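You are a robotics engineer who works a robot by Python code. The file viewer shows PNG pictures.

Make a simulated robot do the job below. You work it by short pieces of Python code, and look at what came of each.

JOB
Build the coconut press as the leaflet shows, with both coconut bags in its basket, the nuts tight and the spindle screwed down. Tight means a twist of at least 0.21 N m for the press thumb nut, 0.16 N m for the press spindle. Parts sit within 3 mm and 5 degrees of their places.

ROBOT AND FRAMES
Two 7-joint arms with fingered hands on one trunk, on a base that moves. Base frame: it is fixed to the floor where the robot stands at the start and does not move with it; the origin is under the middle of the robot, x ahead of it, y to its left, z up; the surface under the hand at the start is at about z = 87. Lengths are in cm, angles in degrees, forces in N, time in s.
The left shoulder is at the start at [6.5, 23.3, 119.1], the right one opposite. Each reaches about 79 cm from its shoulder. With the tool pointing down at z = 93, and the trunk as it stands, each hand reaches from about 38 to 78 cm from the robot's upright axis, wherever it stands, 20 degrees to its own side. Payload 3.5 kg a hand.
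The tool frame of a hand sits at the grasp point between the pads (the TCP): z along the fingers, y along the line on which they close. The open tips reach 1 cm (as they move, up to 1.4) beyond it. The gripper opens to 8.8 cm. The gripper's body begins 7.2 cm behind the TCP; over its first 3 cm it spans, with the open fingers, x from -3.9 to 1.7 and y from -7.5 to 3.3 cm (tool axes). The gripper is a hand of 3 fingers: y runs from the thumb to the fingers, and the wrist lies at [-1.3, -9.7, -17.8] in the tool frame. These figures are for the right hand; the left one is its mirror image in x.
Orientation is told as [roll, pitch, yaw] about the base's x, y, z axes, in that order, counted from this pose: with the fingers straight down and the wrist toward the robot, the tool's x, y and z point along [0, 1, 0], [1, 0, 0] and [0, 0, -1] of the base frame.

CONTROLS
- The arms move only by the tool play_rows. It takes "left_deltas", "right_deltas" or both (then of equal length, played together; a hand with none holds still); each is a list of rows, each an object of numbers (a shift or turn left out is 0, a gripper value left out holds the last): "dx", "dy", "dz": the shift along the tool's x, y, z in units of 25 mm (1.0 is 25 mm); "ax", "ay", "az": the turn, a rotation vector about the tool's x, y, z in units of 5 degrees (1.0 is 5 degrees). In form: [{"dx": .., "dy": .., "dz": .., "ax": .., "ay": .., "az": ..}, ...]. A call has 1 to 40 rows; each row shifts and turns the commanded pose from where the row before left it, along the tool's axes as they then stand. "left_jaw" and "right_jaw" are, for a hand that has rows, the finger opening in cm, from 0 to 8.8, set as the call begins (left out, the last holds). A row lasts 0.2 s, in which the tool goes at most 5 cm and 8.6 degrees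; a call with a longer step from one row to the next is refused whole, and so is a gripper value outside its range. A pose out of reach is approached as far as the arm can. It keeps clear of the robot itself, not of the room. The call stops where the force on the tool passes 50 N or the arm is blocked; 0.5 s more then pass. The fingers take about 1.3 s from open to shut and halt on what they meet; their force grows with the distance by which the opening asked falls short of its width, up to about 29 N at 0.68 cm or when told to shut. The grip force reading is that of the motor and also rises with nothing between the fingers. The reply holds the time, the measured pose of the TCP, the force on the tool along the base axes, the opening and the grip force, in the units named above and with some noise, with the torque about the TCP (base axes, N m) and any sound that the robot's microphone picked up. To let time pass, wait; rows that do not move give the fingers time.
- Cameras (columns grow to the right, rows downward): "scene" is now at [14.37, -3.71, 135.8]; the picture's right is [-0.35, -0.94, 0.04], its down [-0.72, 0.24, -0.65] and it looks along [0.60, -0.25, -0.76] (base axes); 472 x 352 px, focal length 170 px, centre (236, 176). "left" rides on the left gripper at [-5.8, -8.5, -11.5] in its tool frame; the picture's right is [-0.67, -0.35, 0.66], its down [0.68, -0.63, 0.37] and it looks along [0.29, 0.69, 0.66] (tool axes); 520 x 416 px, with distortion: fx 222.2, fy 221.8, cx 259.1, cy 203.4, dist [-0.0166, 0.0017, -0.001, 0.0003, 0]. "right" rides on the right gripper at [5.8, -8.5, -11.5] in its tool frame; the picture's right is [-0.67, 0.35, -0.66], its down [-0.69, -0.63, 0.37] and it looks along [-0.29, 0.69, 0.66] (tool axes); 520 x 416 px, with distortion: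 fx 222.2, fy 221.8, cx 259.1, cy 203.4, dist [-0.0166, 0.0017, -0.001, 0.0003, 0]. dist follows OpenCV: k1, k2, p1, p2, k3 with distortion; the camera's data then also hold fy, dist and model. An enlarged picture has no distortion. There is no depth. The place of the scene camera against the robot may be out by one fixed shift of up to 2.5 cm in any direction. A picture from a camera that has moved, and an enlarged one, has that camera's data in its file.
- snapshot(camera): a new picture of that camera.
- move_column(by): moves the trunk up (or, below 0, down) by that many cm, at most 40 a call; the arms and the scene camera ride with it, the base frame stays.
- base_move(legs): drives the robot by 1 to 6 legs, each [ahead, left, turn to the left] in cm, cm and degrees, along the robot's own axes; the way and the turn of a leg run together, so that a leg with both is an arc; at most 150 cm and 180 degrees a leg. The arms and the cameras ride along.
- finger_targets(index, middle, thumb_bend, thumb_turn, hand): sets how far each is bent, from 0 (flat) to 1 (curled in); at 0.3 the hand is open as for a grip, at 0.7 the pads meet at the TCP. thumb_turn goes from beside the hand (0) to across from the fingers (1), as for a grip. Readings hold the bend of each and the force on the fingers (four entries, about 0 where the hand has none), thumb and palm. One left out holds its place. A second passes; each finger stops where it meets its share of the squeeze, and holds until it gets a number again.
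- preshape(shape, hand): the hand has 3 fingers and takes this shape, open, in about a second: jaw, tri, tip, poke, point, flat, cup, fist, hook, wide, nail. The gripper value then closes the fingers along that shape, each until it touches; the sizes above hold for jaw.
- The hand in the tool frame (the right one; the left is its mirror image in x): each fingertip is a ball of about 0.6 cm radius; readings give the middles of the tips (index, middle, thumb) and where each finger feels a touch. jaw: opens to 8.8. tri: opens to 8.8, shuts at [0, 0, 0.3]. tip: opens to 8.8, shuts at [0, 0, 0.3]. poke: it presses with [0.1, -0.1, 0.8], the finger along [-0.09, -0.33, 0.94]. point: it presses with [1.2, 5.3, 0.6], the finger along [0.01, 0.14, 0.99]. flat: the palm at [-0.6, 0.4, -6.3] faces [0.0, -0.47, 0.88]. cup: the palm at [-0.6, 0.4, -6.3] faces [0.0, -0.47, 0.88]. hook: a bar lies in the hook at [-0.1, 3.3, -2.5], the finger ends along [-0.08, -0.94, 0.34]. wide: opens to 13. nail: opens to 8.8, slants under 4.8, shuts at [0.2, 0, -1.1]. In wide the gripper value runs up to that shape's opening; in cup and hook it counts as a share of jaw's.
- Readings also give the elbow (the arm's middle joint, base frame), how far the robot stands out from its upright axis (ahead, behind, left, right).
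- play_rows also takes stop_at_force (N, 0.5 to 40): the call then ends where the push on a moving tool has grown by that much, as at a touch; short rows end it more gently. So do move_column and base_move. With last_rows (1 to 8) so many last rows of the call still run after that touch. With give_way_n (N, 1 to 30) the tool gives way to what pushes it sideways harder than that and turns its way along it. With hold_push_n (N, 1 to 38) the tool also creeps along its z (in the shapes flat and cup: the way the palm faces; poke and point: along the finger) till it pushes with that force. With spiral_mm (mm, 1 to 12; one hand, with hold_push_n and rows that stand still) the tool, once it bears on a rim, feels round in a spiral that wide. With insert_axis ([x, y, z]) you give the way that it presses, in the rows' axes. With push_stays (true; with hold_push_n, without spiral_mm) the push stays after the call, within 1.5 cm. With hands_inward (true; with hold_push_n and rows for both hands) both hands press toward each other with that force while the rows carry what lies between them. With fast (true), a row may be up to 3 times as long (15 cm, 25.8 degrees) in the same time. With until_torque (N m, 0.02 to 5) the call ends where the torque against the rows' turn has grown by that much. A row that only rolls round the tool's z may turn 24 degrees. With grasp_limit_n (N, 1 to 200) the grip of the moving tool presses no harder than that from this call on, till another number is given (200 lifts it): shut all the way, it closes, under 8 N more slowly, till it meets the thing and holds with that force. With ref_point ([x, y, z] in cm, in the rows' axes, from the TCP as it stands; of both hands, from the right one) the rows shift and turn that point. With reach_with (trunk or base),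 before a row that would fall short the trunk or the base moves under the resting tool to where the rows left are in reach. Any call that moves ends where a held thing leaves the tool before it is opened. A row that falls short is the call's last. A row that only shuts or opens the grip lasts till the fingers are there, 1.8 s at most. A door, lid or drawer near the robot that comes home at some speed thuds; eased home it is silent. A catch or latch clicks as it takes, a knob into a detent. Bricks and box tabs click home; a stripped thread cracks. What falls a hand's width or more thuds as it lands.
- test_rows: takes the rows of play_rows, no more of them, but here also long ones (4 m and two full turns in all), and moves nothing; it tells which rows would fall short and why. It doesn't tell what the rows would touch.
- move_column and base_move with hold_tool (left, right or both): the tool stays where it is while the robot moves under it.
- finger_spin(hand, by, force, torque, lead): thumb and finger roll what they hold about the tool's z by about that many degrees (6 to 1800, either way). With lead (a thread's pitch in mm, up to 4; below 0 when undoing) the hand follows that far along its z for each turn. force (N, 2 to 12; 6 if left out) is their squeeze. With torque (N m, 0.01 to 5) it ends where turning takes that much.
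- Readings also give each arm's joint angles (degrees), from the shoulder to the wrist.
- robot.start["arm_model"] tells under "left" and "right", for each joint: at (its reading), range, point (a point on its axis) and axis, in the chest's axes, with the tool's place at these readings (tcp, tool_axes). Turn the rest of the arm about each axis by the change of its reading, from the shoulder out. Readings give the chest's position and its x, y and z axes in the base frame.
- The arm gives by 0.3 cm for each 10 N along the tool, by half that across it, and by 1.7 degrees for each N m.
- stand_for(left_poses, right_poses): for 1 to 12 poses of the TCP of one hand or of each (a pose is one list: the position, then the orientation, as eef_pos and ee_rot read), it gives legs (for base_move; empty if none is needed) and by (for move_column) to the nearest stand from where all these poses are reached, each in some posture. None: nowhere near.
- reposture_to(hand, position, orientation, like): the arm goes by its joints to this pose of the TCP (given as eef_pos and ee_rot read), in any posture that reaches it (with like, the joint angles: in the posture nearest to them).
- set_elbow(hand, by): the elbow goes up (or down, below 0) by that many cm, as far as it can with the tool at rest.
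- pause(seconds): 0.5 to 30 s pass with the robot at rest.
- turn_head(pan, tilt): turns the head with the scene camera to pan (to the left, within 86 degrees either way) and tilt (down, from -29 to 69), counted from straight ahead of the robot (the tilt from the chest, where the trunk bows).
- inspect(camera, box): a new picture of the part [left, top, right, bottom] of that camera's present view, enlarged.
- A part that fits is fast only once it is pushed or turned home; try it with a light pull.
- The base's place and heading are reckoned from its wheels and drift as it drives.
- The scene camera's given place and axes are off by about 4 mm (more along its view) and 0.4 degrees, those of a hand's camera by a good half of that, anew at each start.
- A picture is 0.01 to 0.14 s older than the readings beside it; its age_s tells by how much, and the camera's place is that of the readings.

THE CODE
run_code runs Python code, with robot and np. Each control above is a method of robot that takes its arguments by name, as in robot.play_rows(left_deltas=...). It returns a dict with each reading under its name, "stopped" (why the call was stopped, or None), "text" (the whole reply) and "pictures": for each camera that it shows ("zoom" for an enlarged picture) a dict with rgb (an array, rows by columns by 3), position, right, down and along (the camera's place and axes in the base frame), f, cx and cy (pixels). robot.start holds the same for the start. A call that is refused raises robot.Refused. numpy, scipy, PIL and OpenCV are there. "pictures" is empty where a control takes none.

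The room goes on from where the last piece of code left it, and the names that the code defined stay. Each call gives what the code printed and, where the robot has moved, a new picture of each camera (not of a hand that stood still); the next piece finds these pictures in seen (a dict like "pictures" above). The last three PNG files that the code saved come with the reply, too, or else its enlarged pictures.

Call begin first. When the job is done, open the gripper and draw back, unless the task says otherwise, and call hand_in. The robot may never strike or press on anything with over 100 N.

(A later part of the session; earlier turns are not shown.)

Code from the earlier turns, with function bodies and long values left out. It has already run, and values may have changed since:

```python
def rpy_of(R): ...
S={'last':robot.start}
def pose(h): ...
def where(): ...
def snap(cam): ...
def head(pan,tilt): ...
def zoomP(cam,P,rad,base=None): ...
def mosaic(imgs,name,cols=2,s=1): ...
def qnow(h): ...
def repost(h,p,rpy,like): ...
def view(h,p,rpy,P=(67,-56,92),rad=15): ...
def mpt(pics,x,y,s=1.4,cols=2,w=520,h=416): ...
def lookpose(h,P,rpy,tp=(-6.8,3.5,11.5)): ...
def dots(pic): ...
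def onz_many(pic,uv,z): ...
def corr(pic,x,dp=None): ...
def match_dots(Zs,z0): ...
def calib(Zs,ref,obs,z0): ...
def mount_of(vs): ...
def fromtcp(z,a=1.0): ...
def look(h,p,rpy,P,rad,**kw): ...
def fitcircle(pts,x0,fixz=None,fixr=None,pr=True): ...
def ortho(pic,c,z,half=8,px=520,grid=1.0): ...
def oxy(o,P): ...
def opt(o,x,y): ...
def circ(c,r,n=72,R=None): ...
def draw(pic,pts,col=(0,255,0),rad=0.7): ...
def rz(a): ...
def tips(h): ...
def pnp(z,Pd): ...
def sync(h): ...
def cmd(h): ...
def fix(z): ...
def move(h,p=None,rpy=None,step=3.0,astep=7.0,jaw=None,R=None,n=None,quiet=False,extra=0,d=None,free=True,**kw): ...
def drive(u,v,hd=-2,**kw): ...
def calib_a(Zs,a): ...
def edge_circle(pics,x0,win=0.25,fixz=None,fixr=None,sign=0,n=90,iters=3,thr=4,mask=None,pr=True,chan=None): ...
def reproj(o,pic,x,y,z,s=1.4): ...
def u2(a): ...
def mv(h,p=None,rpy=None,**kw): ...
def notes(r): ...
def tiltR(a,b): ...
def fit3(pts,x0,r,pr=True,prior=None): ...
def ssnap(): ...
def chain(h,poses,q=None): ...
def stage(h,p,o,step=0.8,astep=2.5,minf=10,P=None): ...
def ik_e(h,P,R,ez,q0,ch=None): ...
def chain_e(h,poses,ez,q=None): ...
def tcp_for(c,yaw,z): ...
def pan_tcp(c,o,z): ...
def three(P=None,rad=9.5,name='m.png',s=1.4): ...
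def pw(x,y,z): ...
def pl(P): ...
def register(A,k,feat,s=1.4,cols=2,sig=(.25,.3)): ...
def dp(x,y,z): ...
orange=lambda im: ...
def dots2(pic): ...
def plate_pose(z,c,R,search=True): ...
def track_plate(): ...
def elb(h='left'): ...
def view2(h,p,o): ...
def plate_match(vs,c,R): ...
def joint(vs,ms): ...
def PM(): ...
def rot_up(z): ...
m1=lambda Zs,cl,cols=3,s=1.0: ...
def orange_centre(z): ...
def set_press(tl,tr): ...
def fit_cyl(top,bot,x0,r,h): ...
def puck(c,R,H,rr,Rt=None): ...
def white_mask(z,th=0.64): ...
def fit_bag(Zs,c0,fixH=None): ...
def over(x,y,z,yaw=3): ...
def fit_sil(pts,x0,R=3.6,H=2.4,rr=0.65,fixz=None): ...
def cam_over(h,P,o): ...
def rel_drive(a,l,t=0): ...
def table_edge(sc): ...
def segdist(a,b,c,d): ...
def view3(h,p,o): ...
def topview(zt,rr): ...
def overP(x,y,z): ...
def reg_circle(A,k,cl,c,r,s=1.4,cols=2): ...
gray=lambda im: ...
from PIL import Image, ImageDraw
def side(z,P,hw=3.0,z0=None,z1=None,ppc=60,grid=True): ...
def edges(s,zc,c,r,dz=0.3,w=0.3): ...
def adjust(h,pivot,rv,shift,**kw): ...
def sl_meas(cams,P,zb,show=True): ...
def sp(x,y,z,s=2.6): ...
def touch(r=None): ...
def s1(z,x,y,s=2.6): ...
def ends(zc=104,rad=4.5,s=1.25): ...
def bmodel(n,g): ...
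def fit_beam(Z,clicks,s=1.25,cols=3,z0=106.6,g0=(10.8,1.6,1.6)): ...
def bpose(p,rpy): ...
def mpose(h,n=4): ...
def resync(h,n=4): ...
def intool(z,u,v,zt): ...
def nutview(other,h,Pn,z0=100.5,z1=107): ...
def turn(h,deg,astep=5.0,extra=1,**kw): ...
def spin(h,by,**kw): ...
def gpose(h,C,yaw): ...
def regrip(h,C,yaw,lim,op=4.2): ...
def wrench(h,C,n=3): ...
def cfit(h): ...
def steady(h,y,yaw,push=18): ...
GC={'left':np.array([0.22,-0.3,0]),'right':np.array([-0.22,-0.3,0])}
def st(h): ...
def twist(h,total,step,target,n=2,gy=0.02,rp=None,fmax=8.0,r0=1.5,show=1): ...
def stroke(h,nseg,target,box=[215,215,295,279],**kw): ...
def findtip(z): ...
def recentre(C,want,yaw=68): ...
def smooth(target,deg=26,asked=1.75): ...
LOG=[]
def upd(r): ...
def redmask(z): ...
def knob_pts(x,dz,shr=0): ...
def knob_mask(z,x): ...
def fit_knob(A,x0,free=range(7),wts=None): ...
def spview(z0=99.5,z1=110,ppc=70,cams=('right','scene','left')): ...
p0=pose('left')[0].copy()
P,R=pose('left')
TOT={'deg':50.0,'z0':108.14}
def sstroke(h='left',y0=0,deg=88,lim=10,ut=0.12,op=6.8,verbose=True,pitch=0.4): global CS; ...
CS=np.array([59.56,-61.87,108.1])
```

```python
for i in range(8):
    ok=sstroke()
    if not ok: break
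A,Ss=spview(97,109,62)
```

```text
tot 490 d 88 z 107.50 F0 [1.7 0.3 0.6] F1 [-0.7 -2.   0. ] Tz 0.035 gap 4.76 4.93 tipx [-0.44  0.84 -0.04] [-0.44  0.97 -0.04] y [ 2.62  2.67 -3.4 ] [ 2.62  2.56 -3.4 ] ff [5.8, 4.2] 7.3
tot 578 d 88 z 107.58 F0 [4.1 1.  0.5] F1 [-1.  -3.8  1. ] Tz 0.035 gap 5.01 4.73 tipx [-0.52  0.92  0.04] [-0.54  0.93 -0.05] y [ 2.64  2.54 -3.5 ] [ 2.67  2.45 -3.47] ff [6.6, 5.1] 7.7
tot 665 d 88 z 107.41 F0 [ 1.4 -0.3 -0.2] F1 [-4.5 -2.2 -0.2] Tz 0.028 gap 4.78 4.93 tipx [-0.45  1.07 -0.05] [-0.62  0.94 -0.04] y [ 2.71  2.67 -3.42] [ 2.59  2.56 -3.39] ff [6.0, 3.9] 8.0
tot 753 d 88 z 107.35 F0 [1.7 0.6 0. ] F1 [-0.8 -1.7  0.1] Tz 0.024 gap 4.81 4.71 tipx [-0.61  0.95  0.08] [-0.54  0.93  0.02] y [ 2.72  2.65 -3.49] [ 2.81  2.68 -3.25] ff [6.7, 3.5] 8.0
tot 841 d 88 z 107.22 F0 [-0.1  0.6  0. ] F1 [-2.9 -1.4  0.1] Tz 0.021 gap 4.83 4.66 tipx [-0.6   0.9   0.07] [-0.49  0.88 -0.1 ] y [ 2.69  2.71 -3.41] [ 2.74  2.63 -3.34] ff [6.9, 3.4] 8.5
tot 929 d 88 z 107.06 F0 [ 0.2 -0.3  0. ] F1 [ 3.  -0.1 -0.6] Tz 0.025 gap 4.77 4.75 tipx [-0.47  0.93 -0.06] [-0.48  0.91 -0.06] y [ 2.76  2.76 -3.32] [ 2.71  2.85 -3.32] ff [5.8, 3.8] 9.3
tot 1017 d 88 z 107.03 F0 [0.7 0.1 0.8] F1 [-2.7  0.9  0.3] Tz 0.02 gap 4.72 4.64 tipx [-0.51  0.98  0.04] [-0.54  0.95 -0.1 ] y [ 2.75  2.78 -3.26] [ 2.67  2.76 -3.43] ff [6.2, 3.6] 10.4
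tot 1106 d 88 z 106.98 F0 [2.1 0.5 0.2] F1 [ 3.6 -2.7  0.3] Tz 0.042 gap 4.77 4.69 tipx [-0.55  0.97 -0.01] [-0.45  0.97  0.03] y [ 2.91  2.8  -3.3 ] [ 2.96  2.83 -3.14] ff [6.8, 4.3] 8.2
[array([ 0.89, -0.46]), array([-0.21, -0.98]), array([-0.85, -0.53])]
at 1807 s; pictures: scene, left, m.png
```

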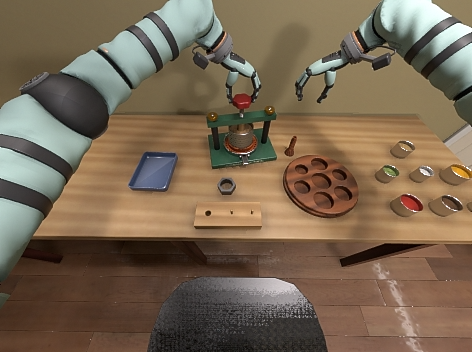

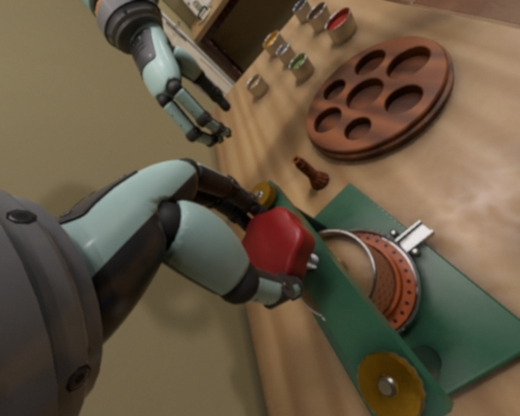

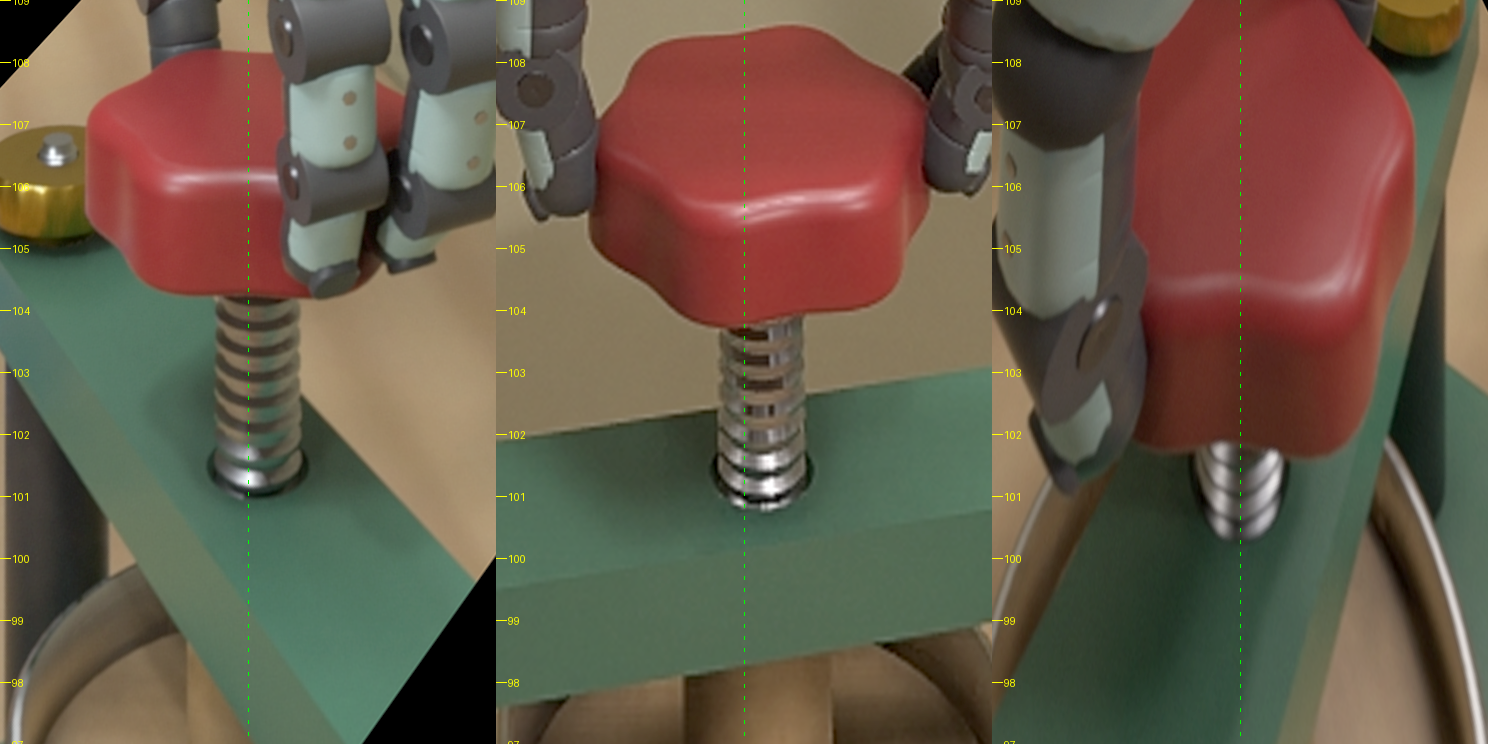

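```python
CS=np.array([59.53,-61.89,108.1])
for i in range(7):
    ok=sstroke(ut=0.10)
    if not ok: break
A,Ss=spview(97,109,62)
```

```text
tot 1194 d 88 z 106.95 F0 [-0.4 -0.   0.1] F1 [ 0.7 -3.4 -0.4] Tz 0.048 gap 4.71 4.71 tipx [-0.55  0.94  0.  ] [-0.48  1.01 -0.08] y [ 2.68  2.58 -3.42] [ 2.77  2.63 -3.33] ff [7.3, 4.4] 8.4
tot 1281 d 88 z 106.71 F0 [0.8 0.5 0.2] F1 [ 1.1 -1.7  0.2] Tz 0.028 gap 4.69 4.66 tipx [-0.51  1.03  0.03] [-0.52  1.03  0.08] y [ 2.84  2.63 -3.3 ] [ 2.97  2.63 -3.33] ff [6.2, 5.2] 9.0
tot 1369 d 88 z 106.58 F0 [1.  0.1 0.4] F1 [ 0.7 -0.1 -0.2] Tz 0.026 gap 4.89 4.68 tipx [-0.56  1.06 -0.02] [-0.48  0.93  0.07] y [ 2.99  2.89 -3.23] [ 2.87  2.81 -3.14] ff [5.6, 3.6] 9.0
STOPPED stopped in row 17 (left hand): the torque grew by the amount asked; the commanded pose is now the measured one
tot 1432 d 63 z 106.51 F0 [ 0.4 -0.  -0.3] F1 [-2.6 -2.   0.4] Tz 0.045 gap 4.7 4.65 tipx [-0.46  0.97  0.01] [-0.46  0.95 -0.02] y [ 2.84  2.78 -3.25] [ 2.84  2.7  -3.17] ff [6.2, 4.5] 9.7
[array([ 0.89, -0.46]), array([-0.21, -0.98]), array([-0.53, -0.85])]
at 1860 s; pictures: scene, left, m.png
```

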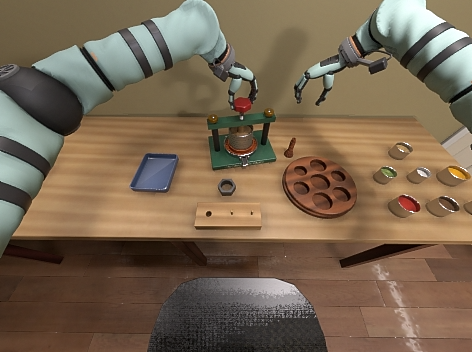

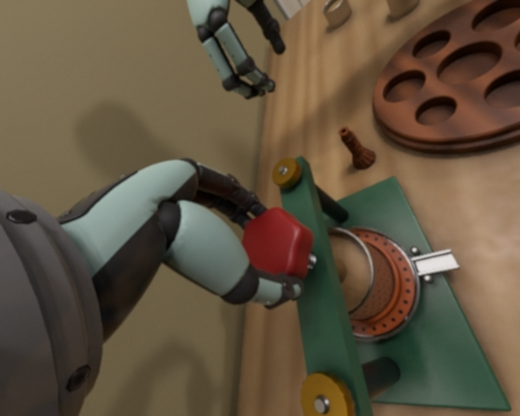

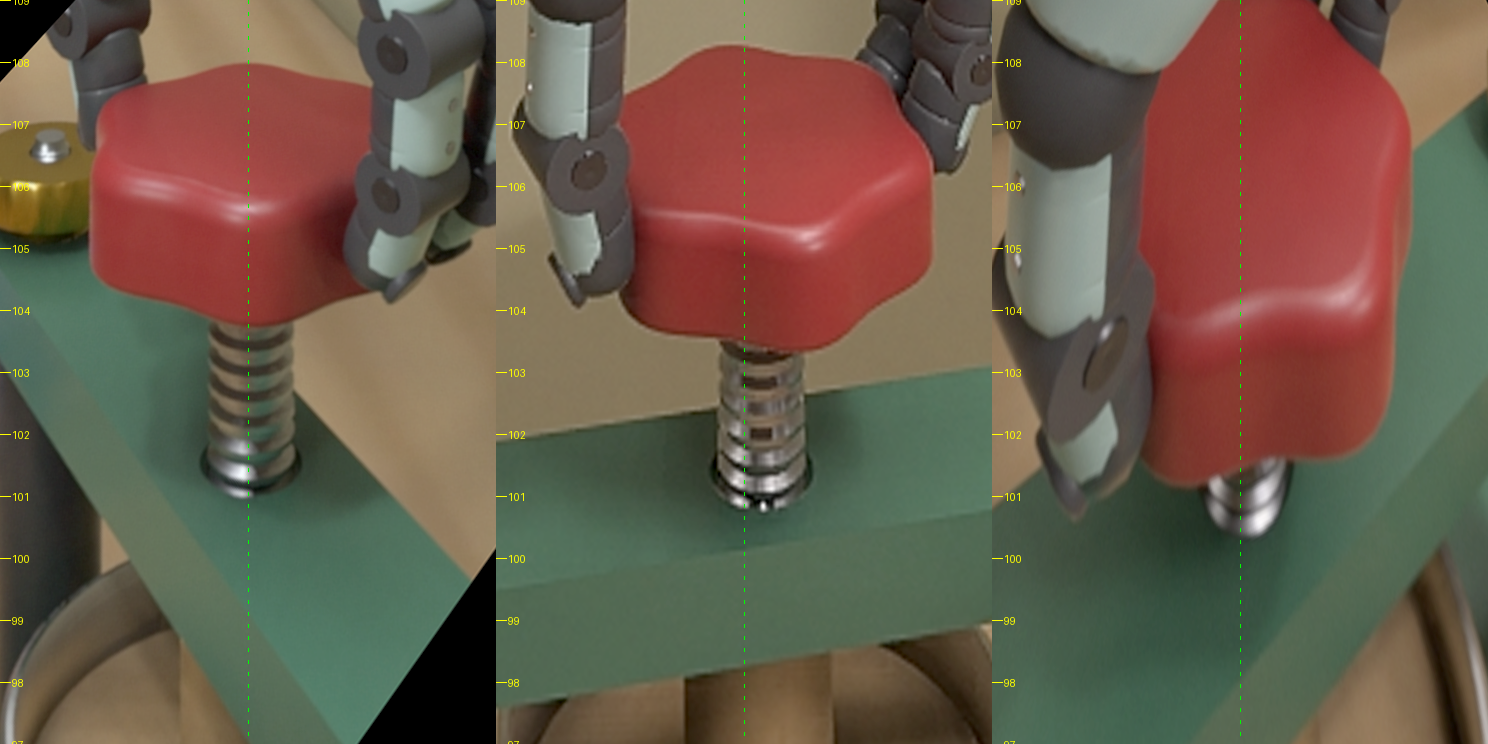

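```python
print(S['last']['chest position'])
def twist2(h,total,step,target,n=2,gy=0.02,fmax=7.0,pitch=0.4):
    done=0; hist=[]; F,T=wrench(h,None,1); t0=np.array(S['last'][h+'_fingertips']); rp=[float(x) for x in GC[h]]
    while done<total:
        R=pose(h)[1]; f=R.T@F; dy=float(np.clip(f[1]*gy,-0.08,0.08))/2.5/2; dz=(float(np.clip(f[2]*0.01,-0.03,0.03))+step/360*pitch)/2.5/2
        ya=rpy_of(pose(h)[1])[2]
        r=upd(robot.play_rows(**{h+'_deltas':[{'az':step/10,'dy':dy,'dz':dz}]*2},ref_point=rp)); notes(r); done+=step
        if r['stopped'] or 'out of reach' in r['text']: break
        F,T=wrench(h,None,n); r=S['last']; hist.append(T[2]); f=pose(h)[1].T@F; TOT['deg']+=ya-rpy_of(pose(h)[1])[2]
        ff=r[h+'_finger forces']; t1=np.array(r[h+'_fingertips'])
        print(round(done,1),'tot',round(TOT['deg']),'yaw',round(rpy_of(pose(h)[1])[2],1),'z',round(pose(h)[0][2],2),'Tz',round(T[2],3),'f',np.round(f,1),'ff',ff[:2],ff[4],'gap',r[h+'_finger_gap'],'tipx',t1[:,0],'y',t1[:,1],'ch',r['chest position'][2])
        if T[2]>=target: break
        if np.linalg.norm(f[:2])>fmax or np.abs(t1-t0)[:,:2].max()>0.7: print('ABORT drift'); break
    sync(h); return hist
hist=twist2('left',24,3,0.2)
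A,Ss=spview(97,109,62)
```

```text
[-18.88, -51.13, 117.97]
3 tot 1435 yaw -66.1 z 106.5 Tz 0.138 f [-1.3  0.7  0. ] ff [6.1, 4.7] 9.9 gap 4.56 tipx [-0.46  0.95 -0.08] y [ 2.84  2.7  -3.23] ch 117.91
6 tot 1438 yaw -69.2 z 106.5 Tz 0.171 f [ 0.3  0.1 -0.1] ff [5.7, 5.0] 10.1 gap 4.57 tipx [-0.46  0.99 -0.1 ] y [ 2.84  2.75 -3.3 ] ch 117.91
9 tot 1441 yaw -72.0 z 106.5 Tz 0.197 f [-2.4  1.5  0.3] ff [6.2, 5.0] 10.0 gap 4.57 tipx [-0.46  0.99 -0.07] y [ 2.84  2.75 -3.18] ch 117.91
12 tot 1444 yaw -75.1 z 106.5 Tz 0.244 f [-0.8  0.  -0.5] ff [5.8, 5.8] 10.9 gap 4.58 tipx [-0.46  0.96  0.02] y [ 2.84  2.79 -3.28] ch 117.91
[array([ 0.89, -0.46]), array([-0.21, -0.98]), array([-0.7 , -0.72])]
at 1866 s; pictures: scene, left, m.png
```

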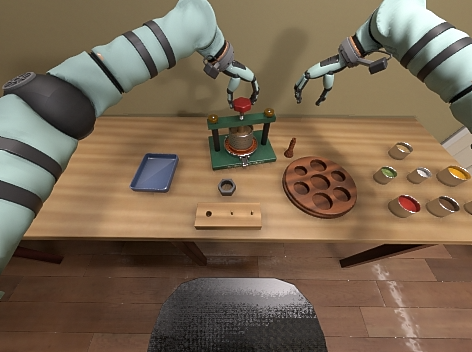

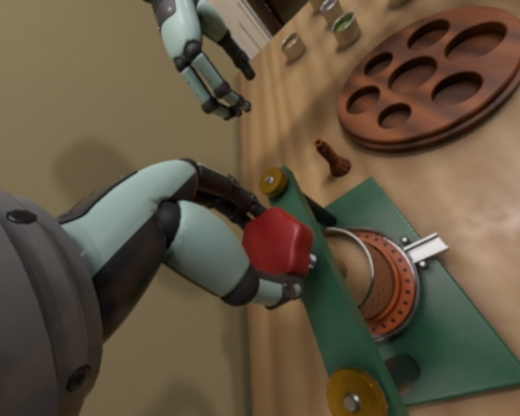

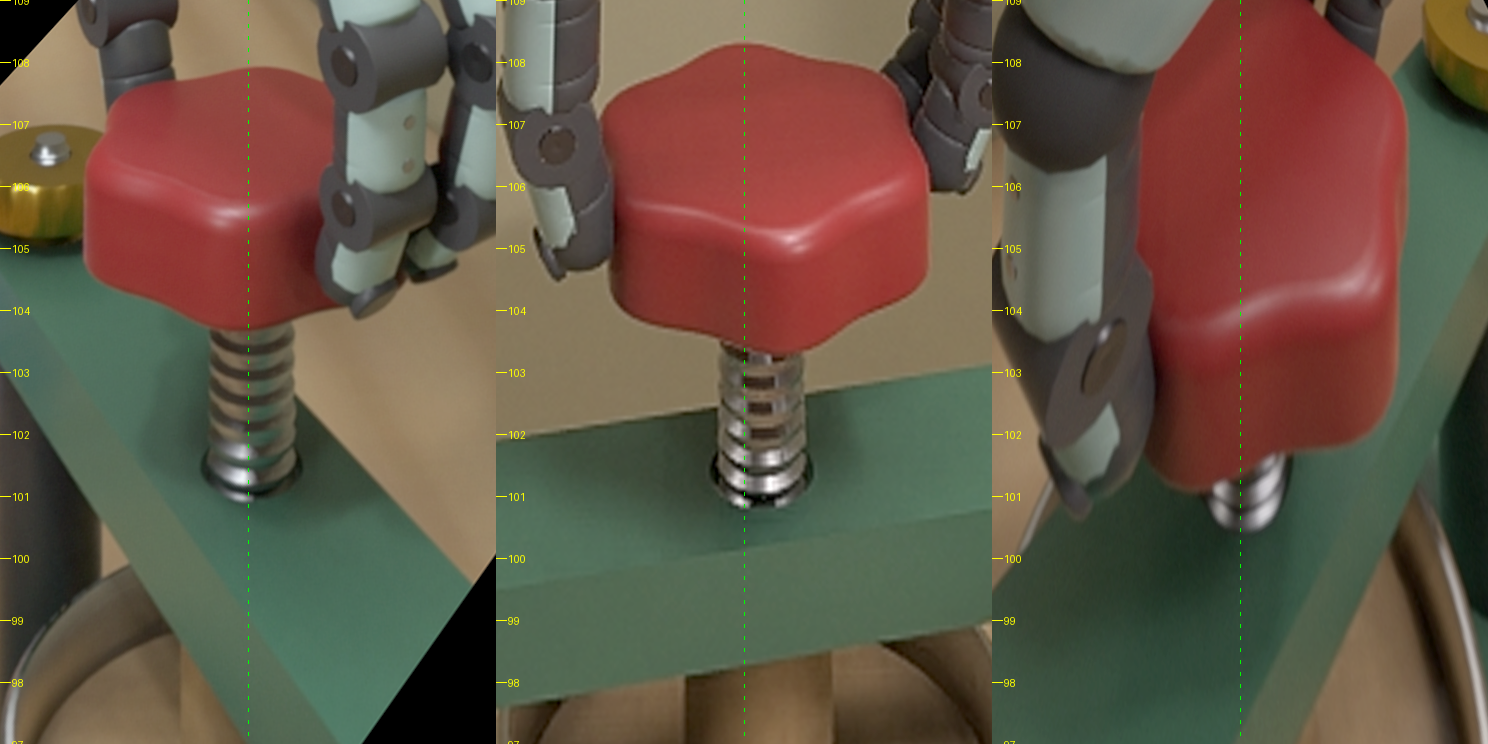

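```python
F,T=wrench('left',None,8); print('held',F,T)
r=move('left',jaw=7.2,n=1,extra=3,free=False,grasp_limit_n=200); sync('left')
F,T=wrench('left',None,8); print('open',F,T)
A,Ss=spview(97,109,62)
```

```text
held [-0.95 -0.82 -0.13] [-0.   -0.01  0.26]
left pos [ 59.53 -62.07 106.54] rot [  0.1   0.  -75.5] F [-0.19 -0.07  0.3 ] T [-0.01  0.04 -0.05] gap 7.09 gf 0.2 ff [0.1, 0.0, 0.1, 0.0, 0.1, 0.1] q [ 92  30 -61  60 120 -77  -3]
open [0.   0.13 0.12] [-0.    0.01  0.  ]
[array([ 0.89, -0.46]), array([-0.21, -0.98]), array([-0.7 , -0.71])]
at 1873 s; pictures: scene, left, m.png
```

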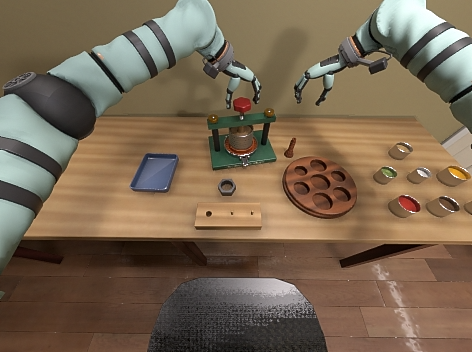

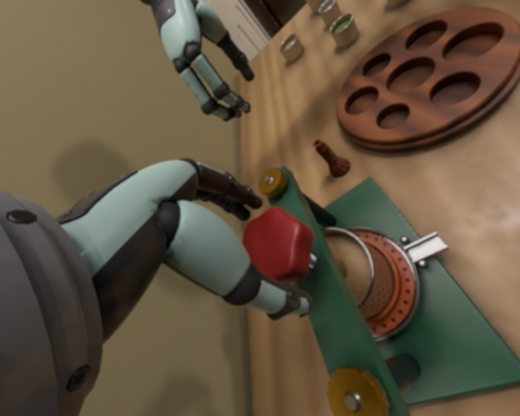

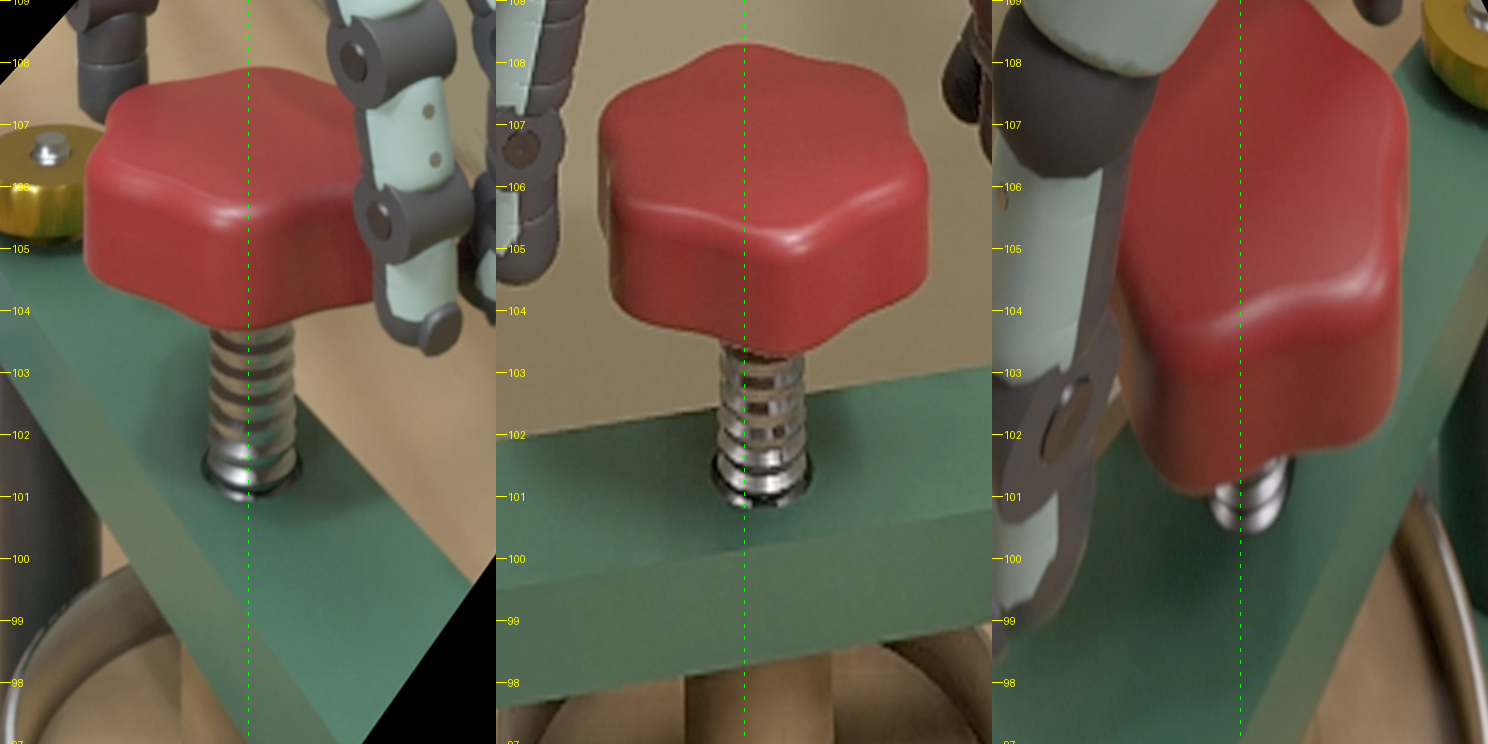

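```python
r=move('left',d=[0,0,7],step=1.0,extra=1,stop_at_force=5); assert not r['stopped']
r=move('left',pw(-6,14,113),[0,0,-45],step=2.0,extra=1,stop_at_force=6); 
three(pw(0,0,97),14)
```

```text
left pos [ 59.63 -62.03 113.56] rot [  0.1   0.  -75.5] F [ 0.23 -0.34  0.1 ] T [-0.01  0.03  0.01] gap 7.09 gf 0.1 ff [0.0, 0.1, 0.1, 0.1, 0.0, 0.0] q [ 99  30 -59  54 126 -86   0]
left pos [ 52.33 -48.27 112.99] rot [  0.4  -0.4 -45.2] F [-0.34  0.62  0.1 ] T [-0.03  0.01 -0.06] gap 7.09 gf 0.0 ff [0.0, 0.0, 0.0, 0.0, 0.0, 0.0] q [ 95  65 -66 105 110 -75  47]
at 1883 s; pictures: scene, left, m.png
```

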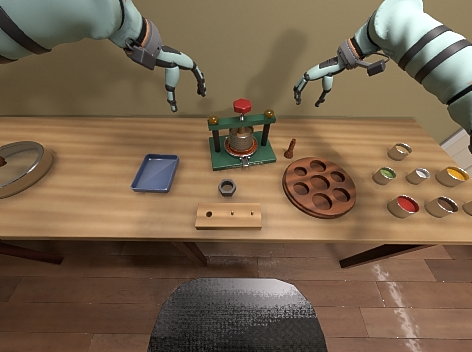

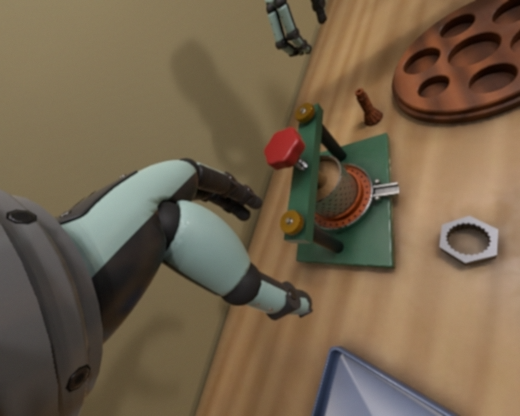

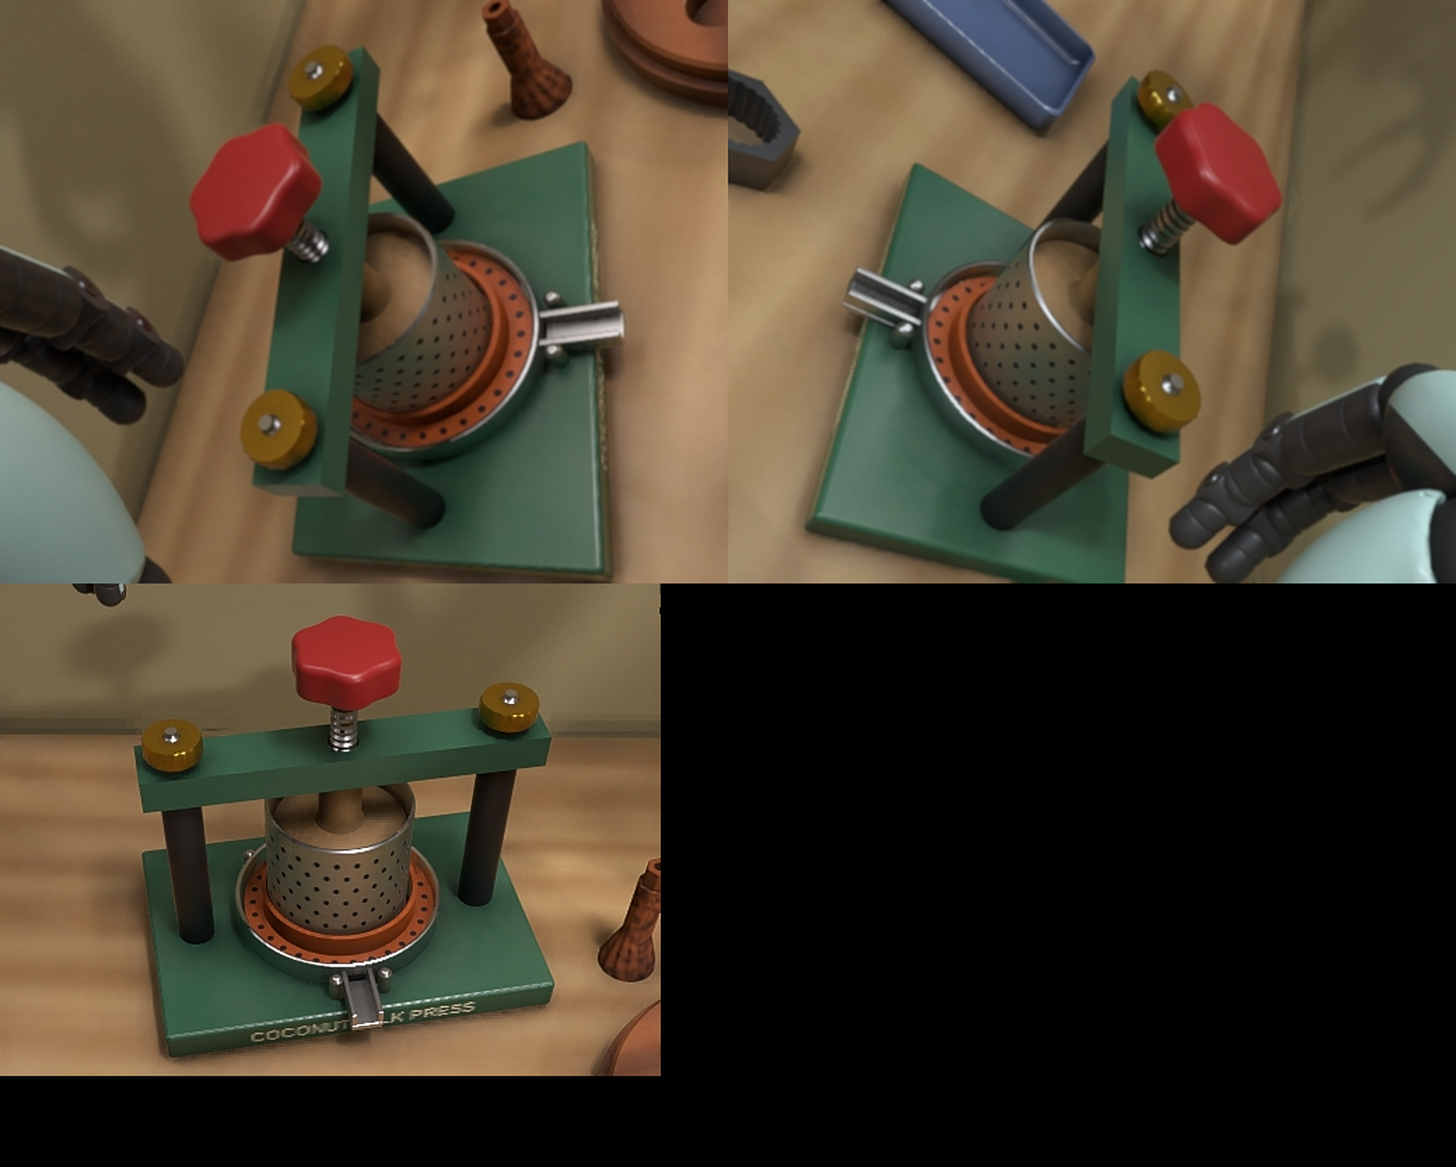

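```python
import os, glob
print(os.getcwd())
for f in sorted(glob.glob('*.png'),key=os.path.getmtime): print(f,Image.open(f).size)
print(LOG[-10:] if 'LOG' in globals() else None)
where()
```

```text
/workdir/runs/start0
two.png (1416, 528)
four.png (1510, 1126)
leaf.png (1560, 1251)
m2.png (1560, 417)
o.png (1560, 780)
m0.png (1456, 1167)
m.png (1456, 1167)
[]
robot [ -0.52 -54.62] -6.0 chest z 118.22 travel [-25.5, 19.9]
at 1883 s; pictures: none, as the robot has not moved
```

View /workdir/runs/start0/leaf.png

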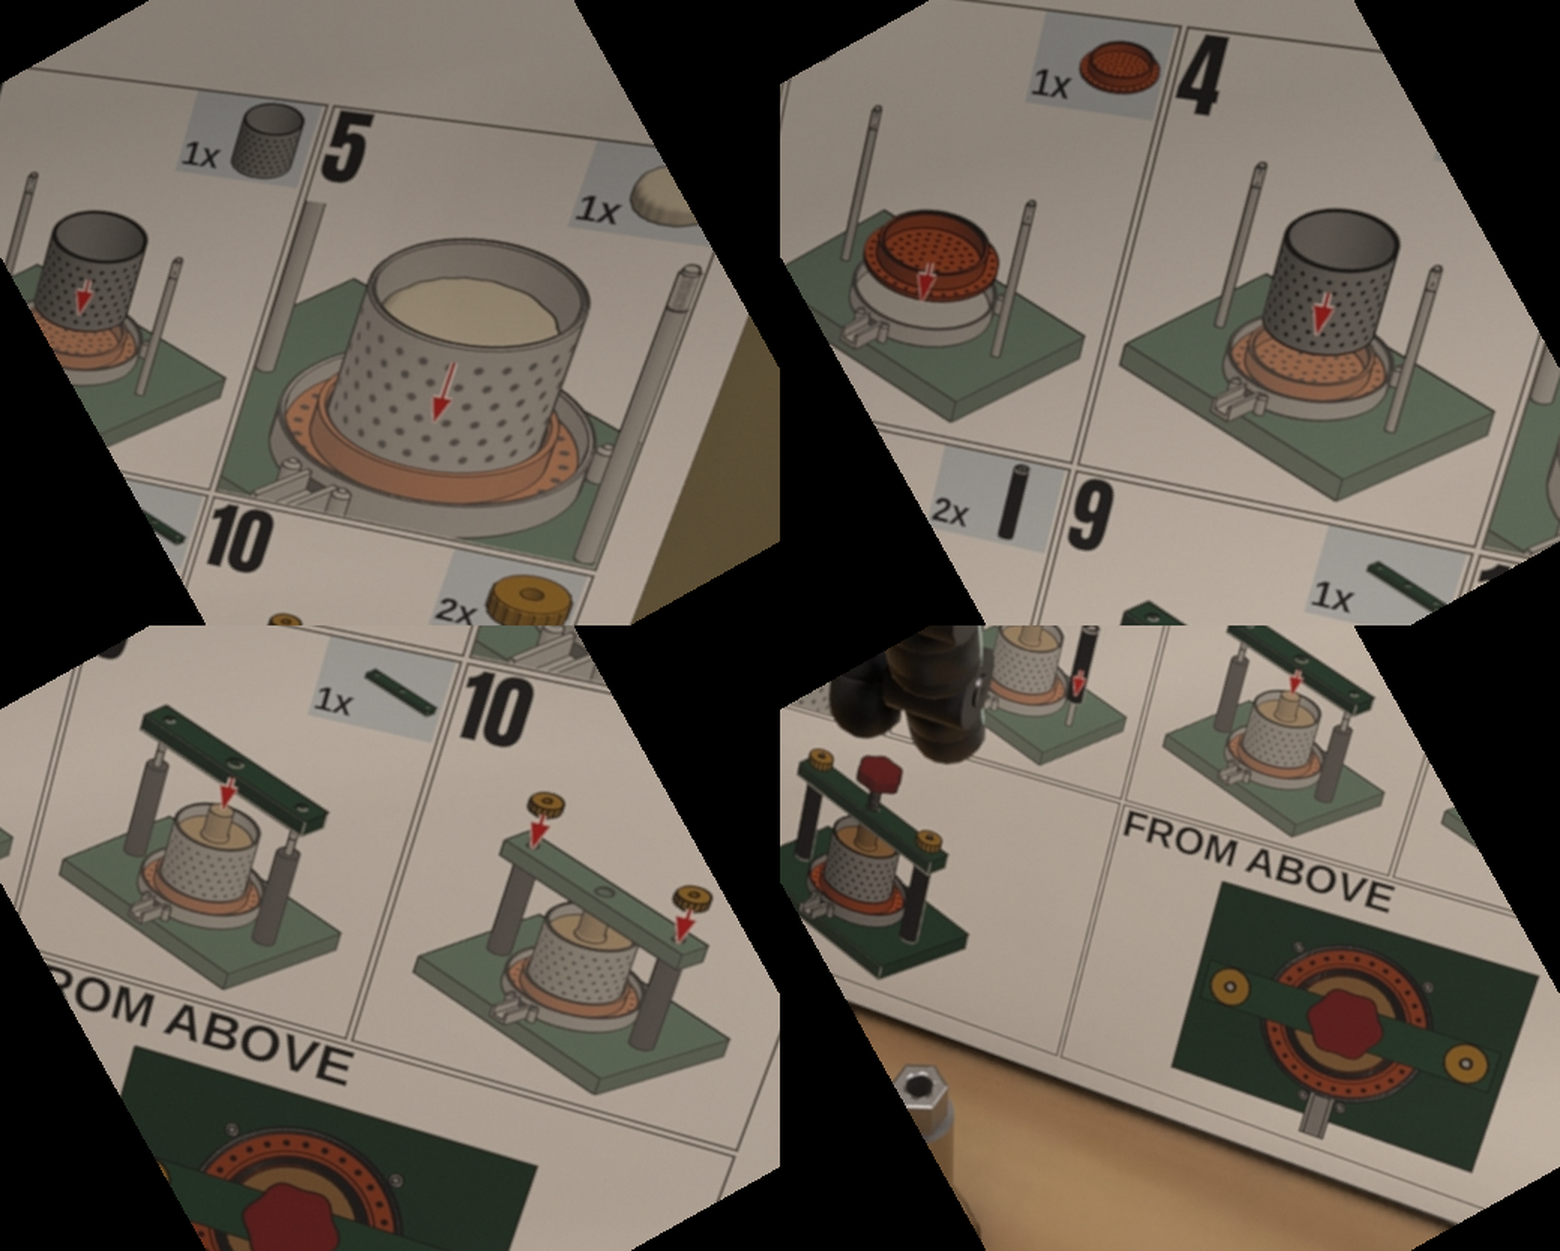

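View /workdir/runs/start0/four.png

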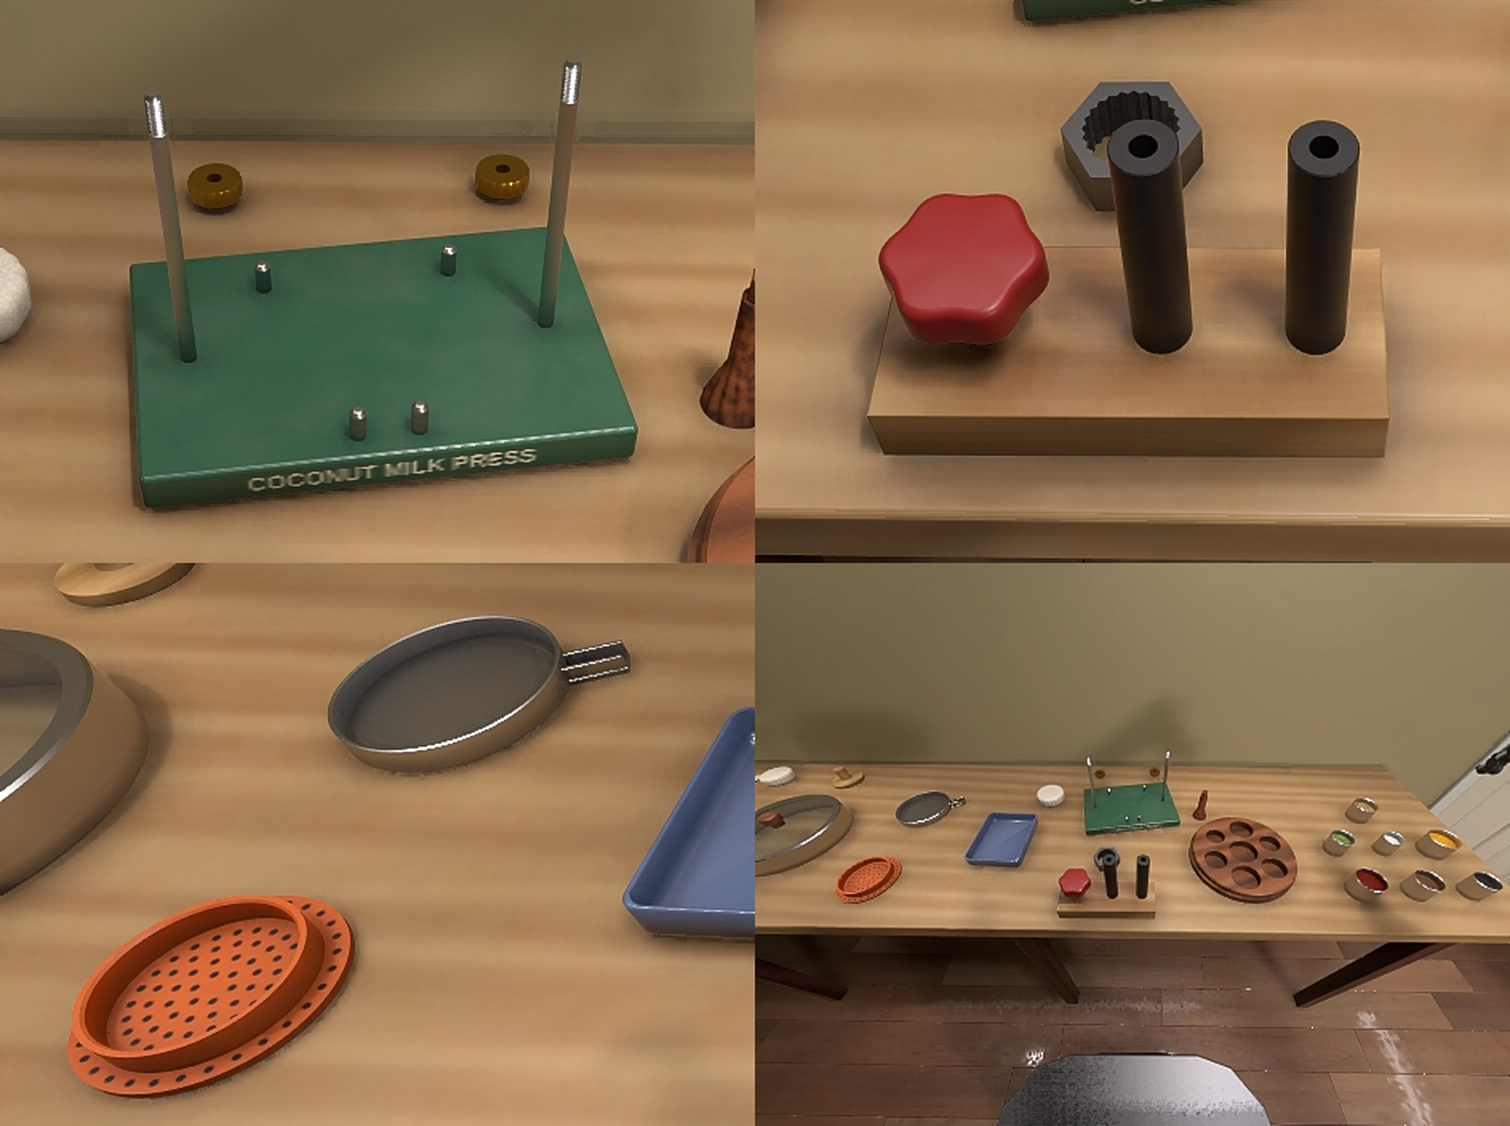

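```python
A=[]
for cam,yy in (('left',8.8),('right',-8.8),('scene',8.8),('scene',-8.8)):
    P=pw(0.1,yy-0.2,102); A.append(side(fix(zoomP(cam,P,4.5)),P,3.2,98,105,60))
mosaic(A,'m0.png',4,1.0)
B=[]
for pan,tilt in ((60,40),(25,42),(-30,45)):
    head(pan,tilt); B.append(snap('scene'))
head(0,48)
B.append(dict(rgb=robot.start['pictures']['scene']['rgb']))
mosaic(B,'m.png',2,1.6)
```

```text
at 1889 s; pictures: scene, m0.png, m.png
```

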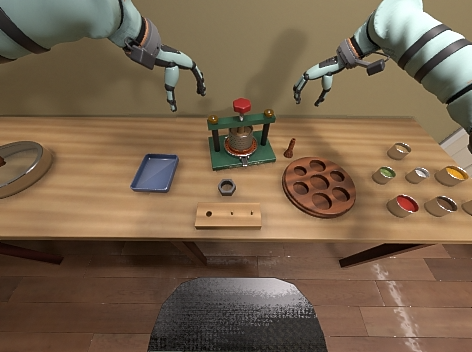

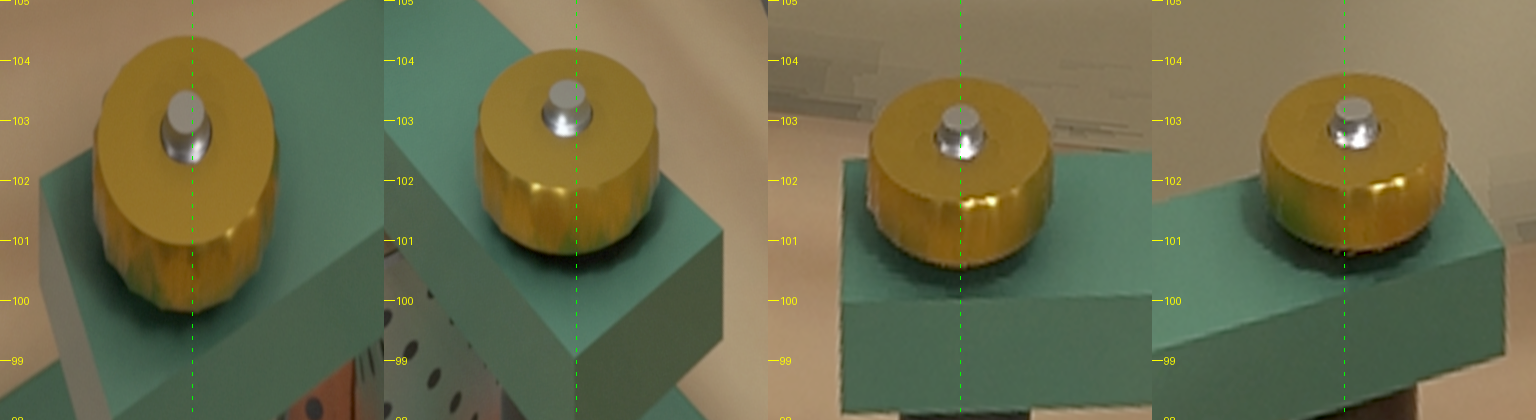

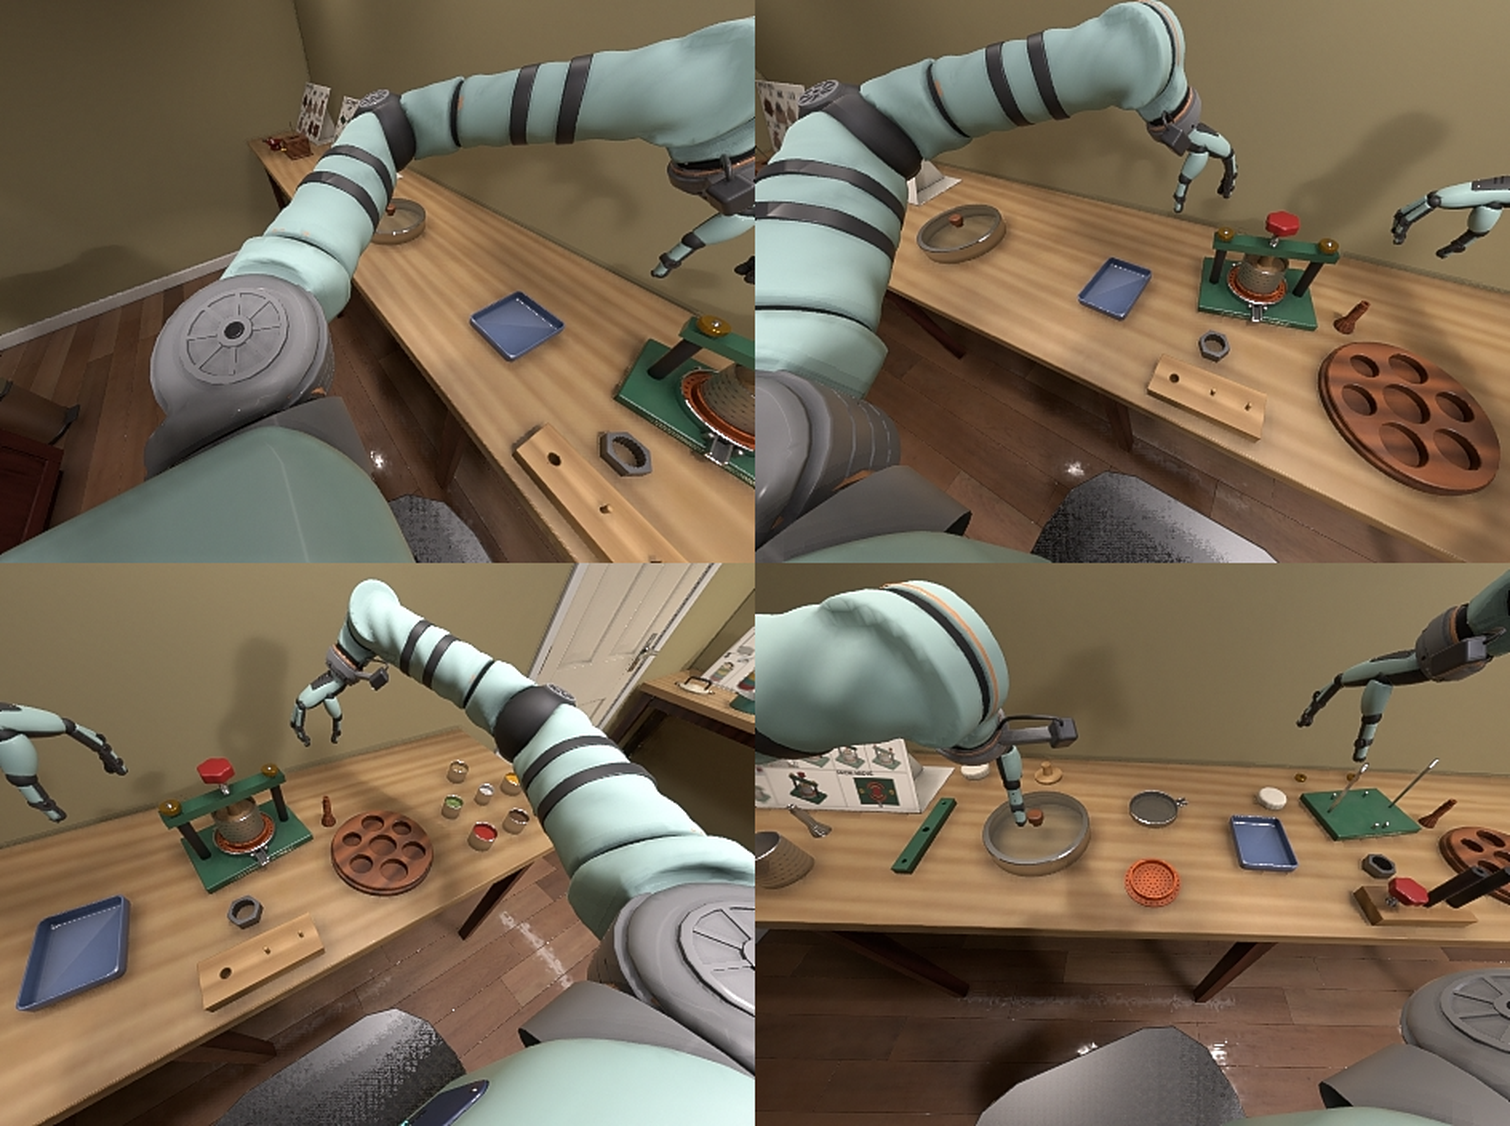

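```python
sync('right'); sync('left')
r=move('right',d=[0,-3,7],step=1.5,jaw=8.8,extra=1,stop_at_force=6); assert not r['stopped']
r=move('right',pw(-16,-26,115),[0,0,40],step=2.0,extra=1,stop_at_force=6)
r=move('left',pw(-18,24,115),[0,0,-30],step=2.0,jaw=8.8,extra=1,stop_at_force=6)
r=upd(robot.pause(seconds=3))
z=fix(zoomP('scene',pw(0,0,97),14)); mosaic([z],'m.png',1,2.4)
```

```text
right pos [ 58.11 -84.02 114.02] rot [ 0.4  0.  65.9] F [-1.15 -0.64 -0.5 ] T [-0.02 -0.01  0.  ] gap 8.04 gf 0.2 ff [0.1, 0.0, 0.1, 0.0, 0.1, 0.0] q [  89   54  -52   53  144 -104  -18]
right pos [ 45.23 -88.89 114.9 ] rot [ 0.1 -0.3 40.1] F [-0.13  0.91  0.  ] T [-0.02  0.02  0.06] gap 8.04 gf 0.1 ff [0.0, 0.1, 0.0, 0.0, 0.1, 0.0] q [ 75  89 -48 102 134 -80  10]
left pos [ 39.68 -39.26 115.11] rot [  0.    0.4 -30. ] F [-0.26  0.12  0.5 ] T [ 0.01  0.01 -0.01] gap 8.72 gf 0.1 ff [0.0, 0.0, 0.0, 0.0, 0.0, 0.1] q [ 99  92 -64 137 115 -80  72]
at 1910 s; pictures: scene, right, left, m.png
```

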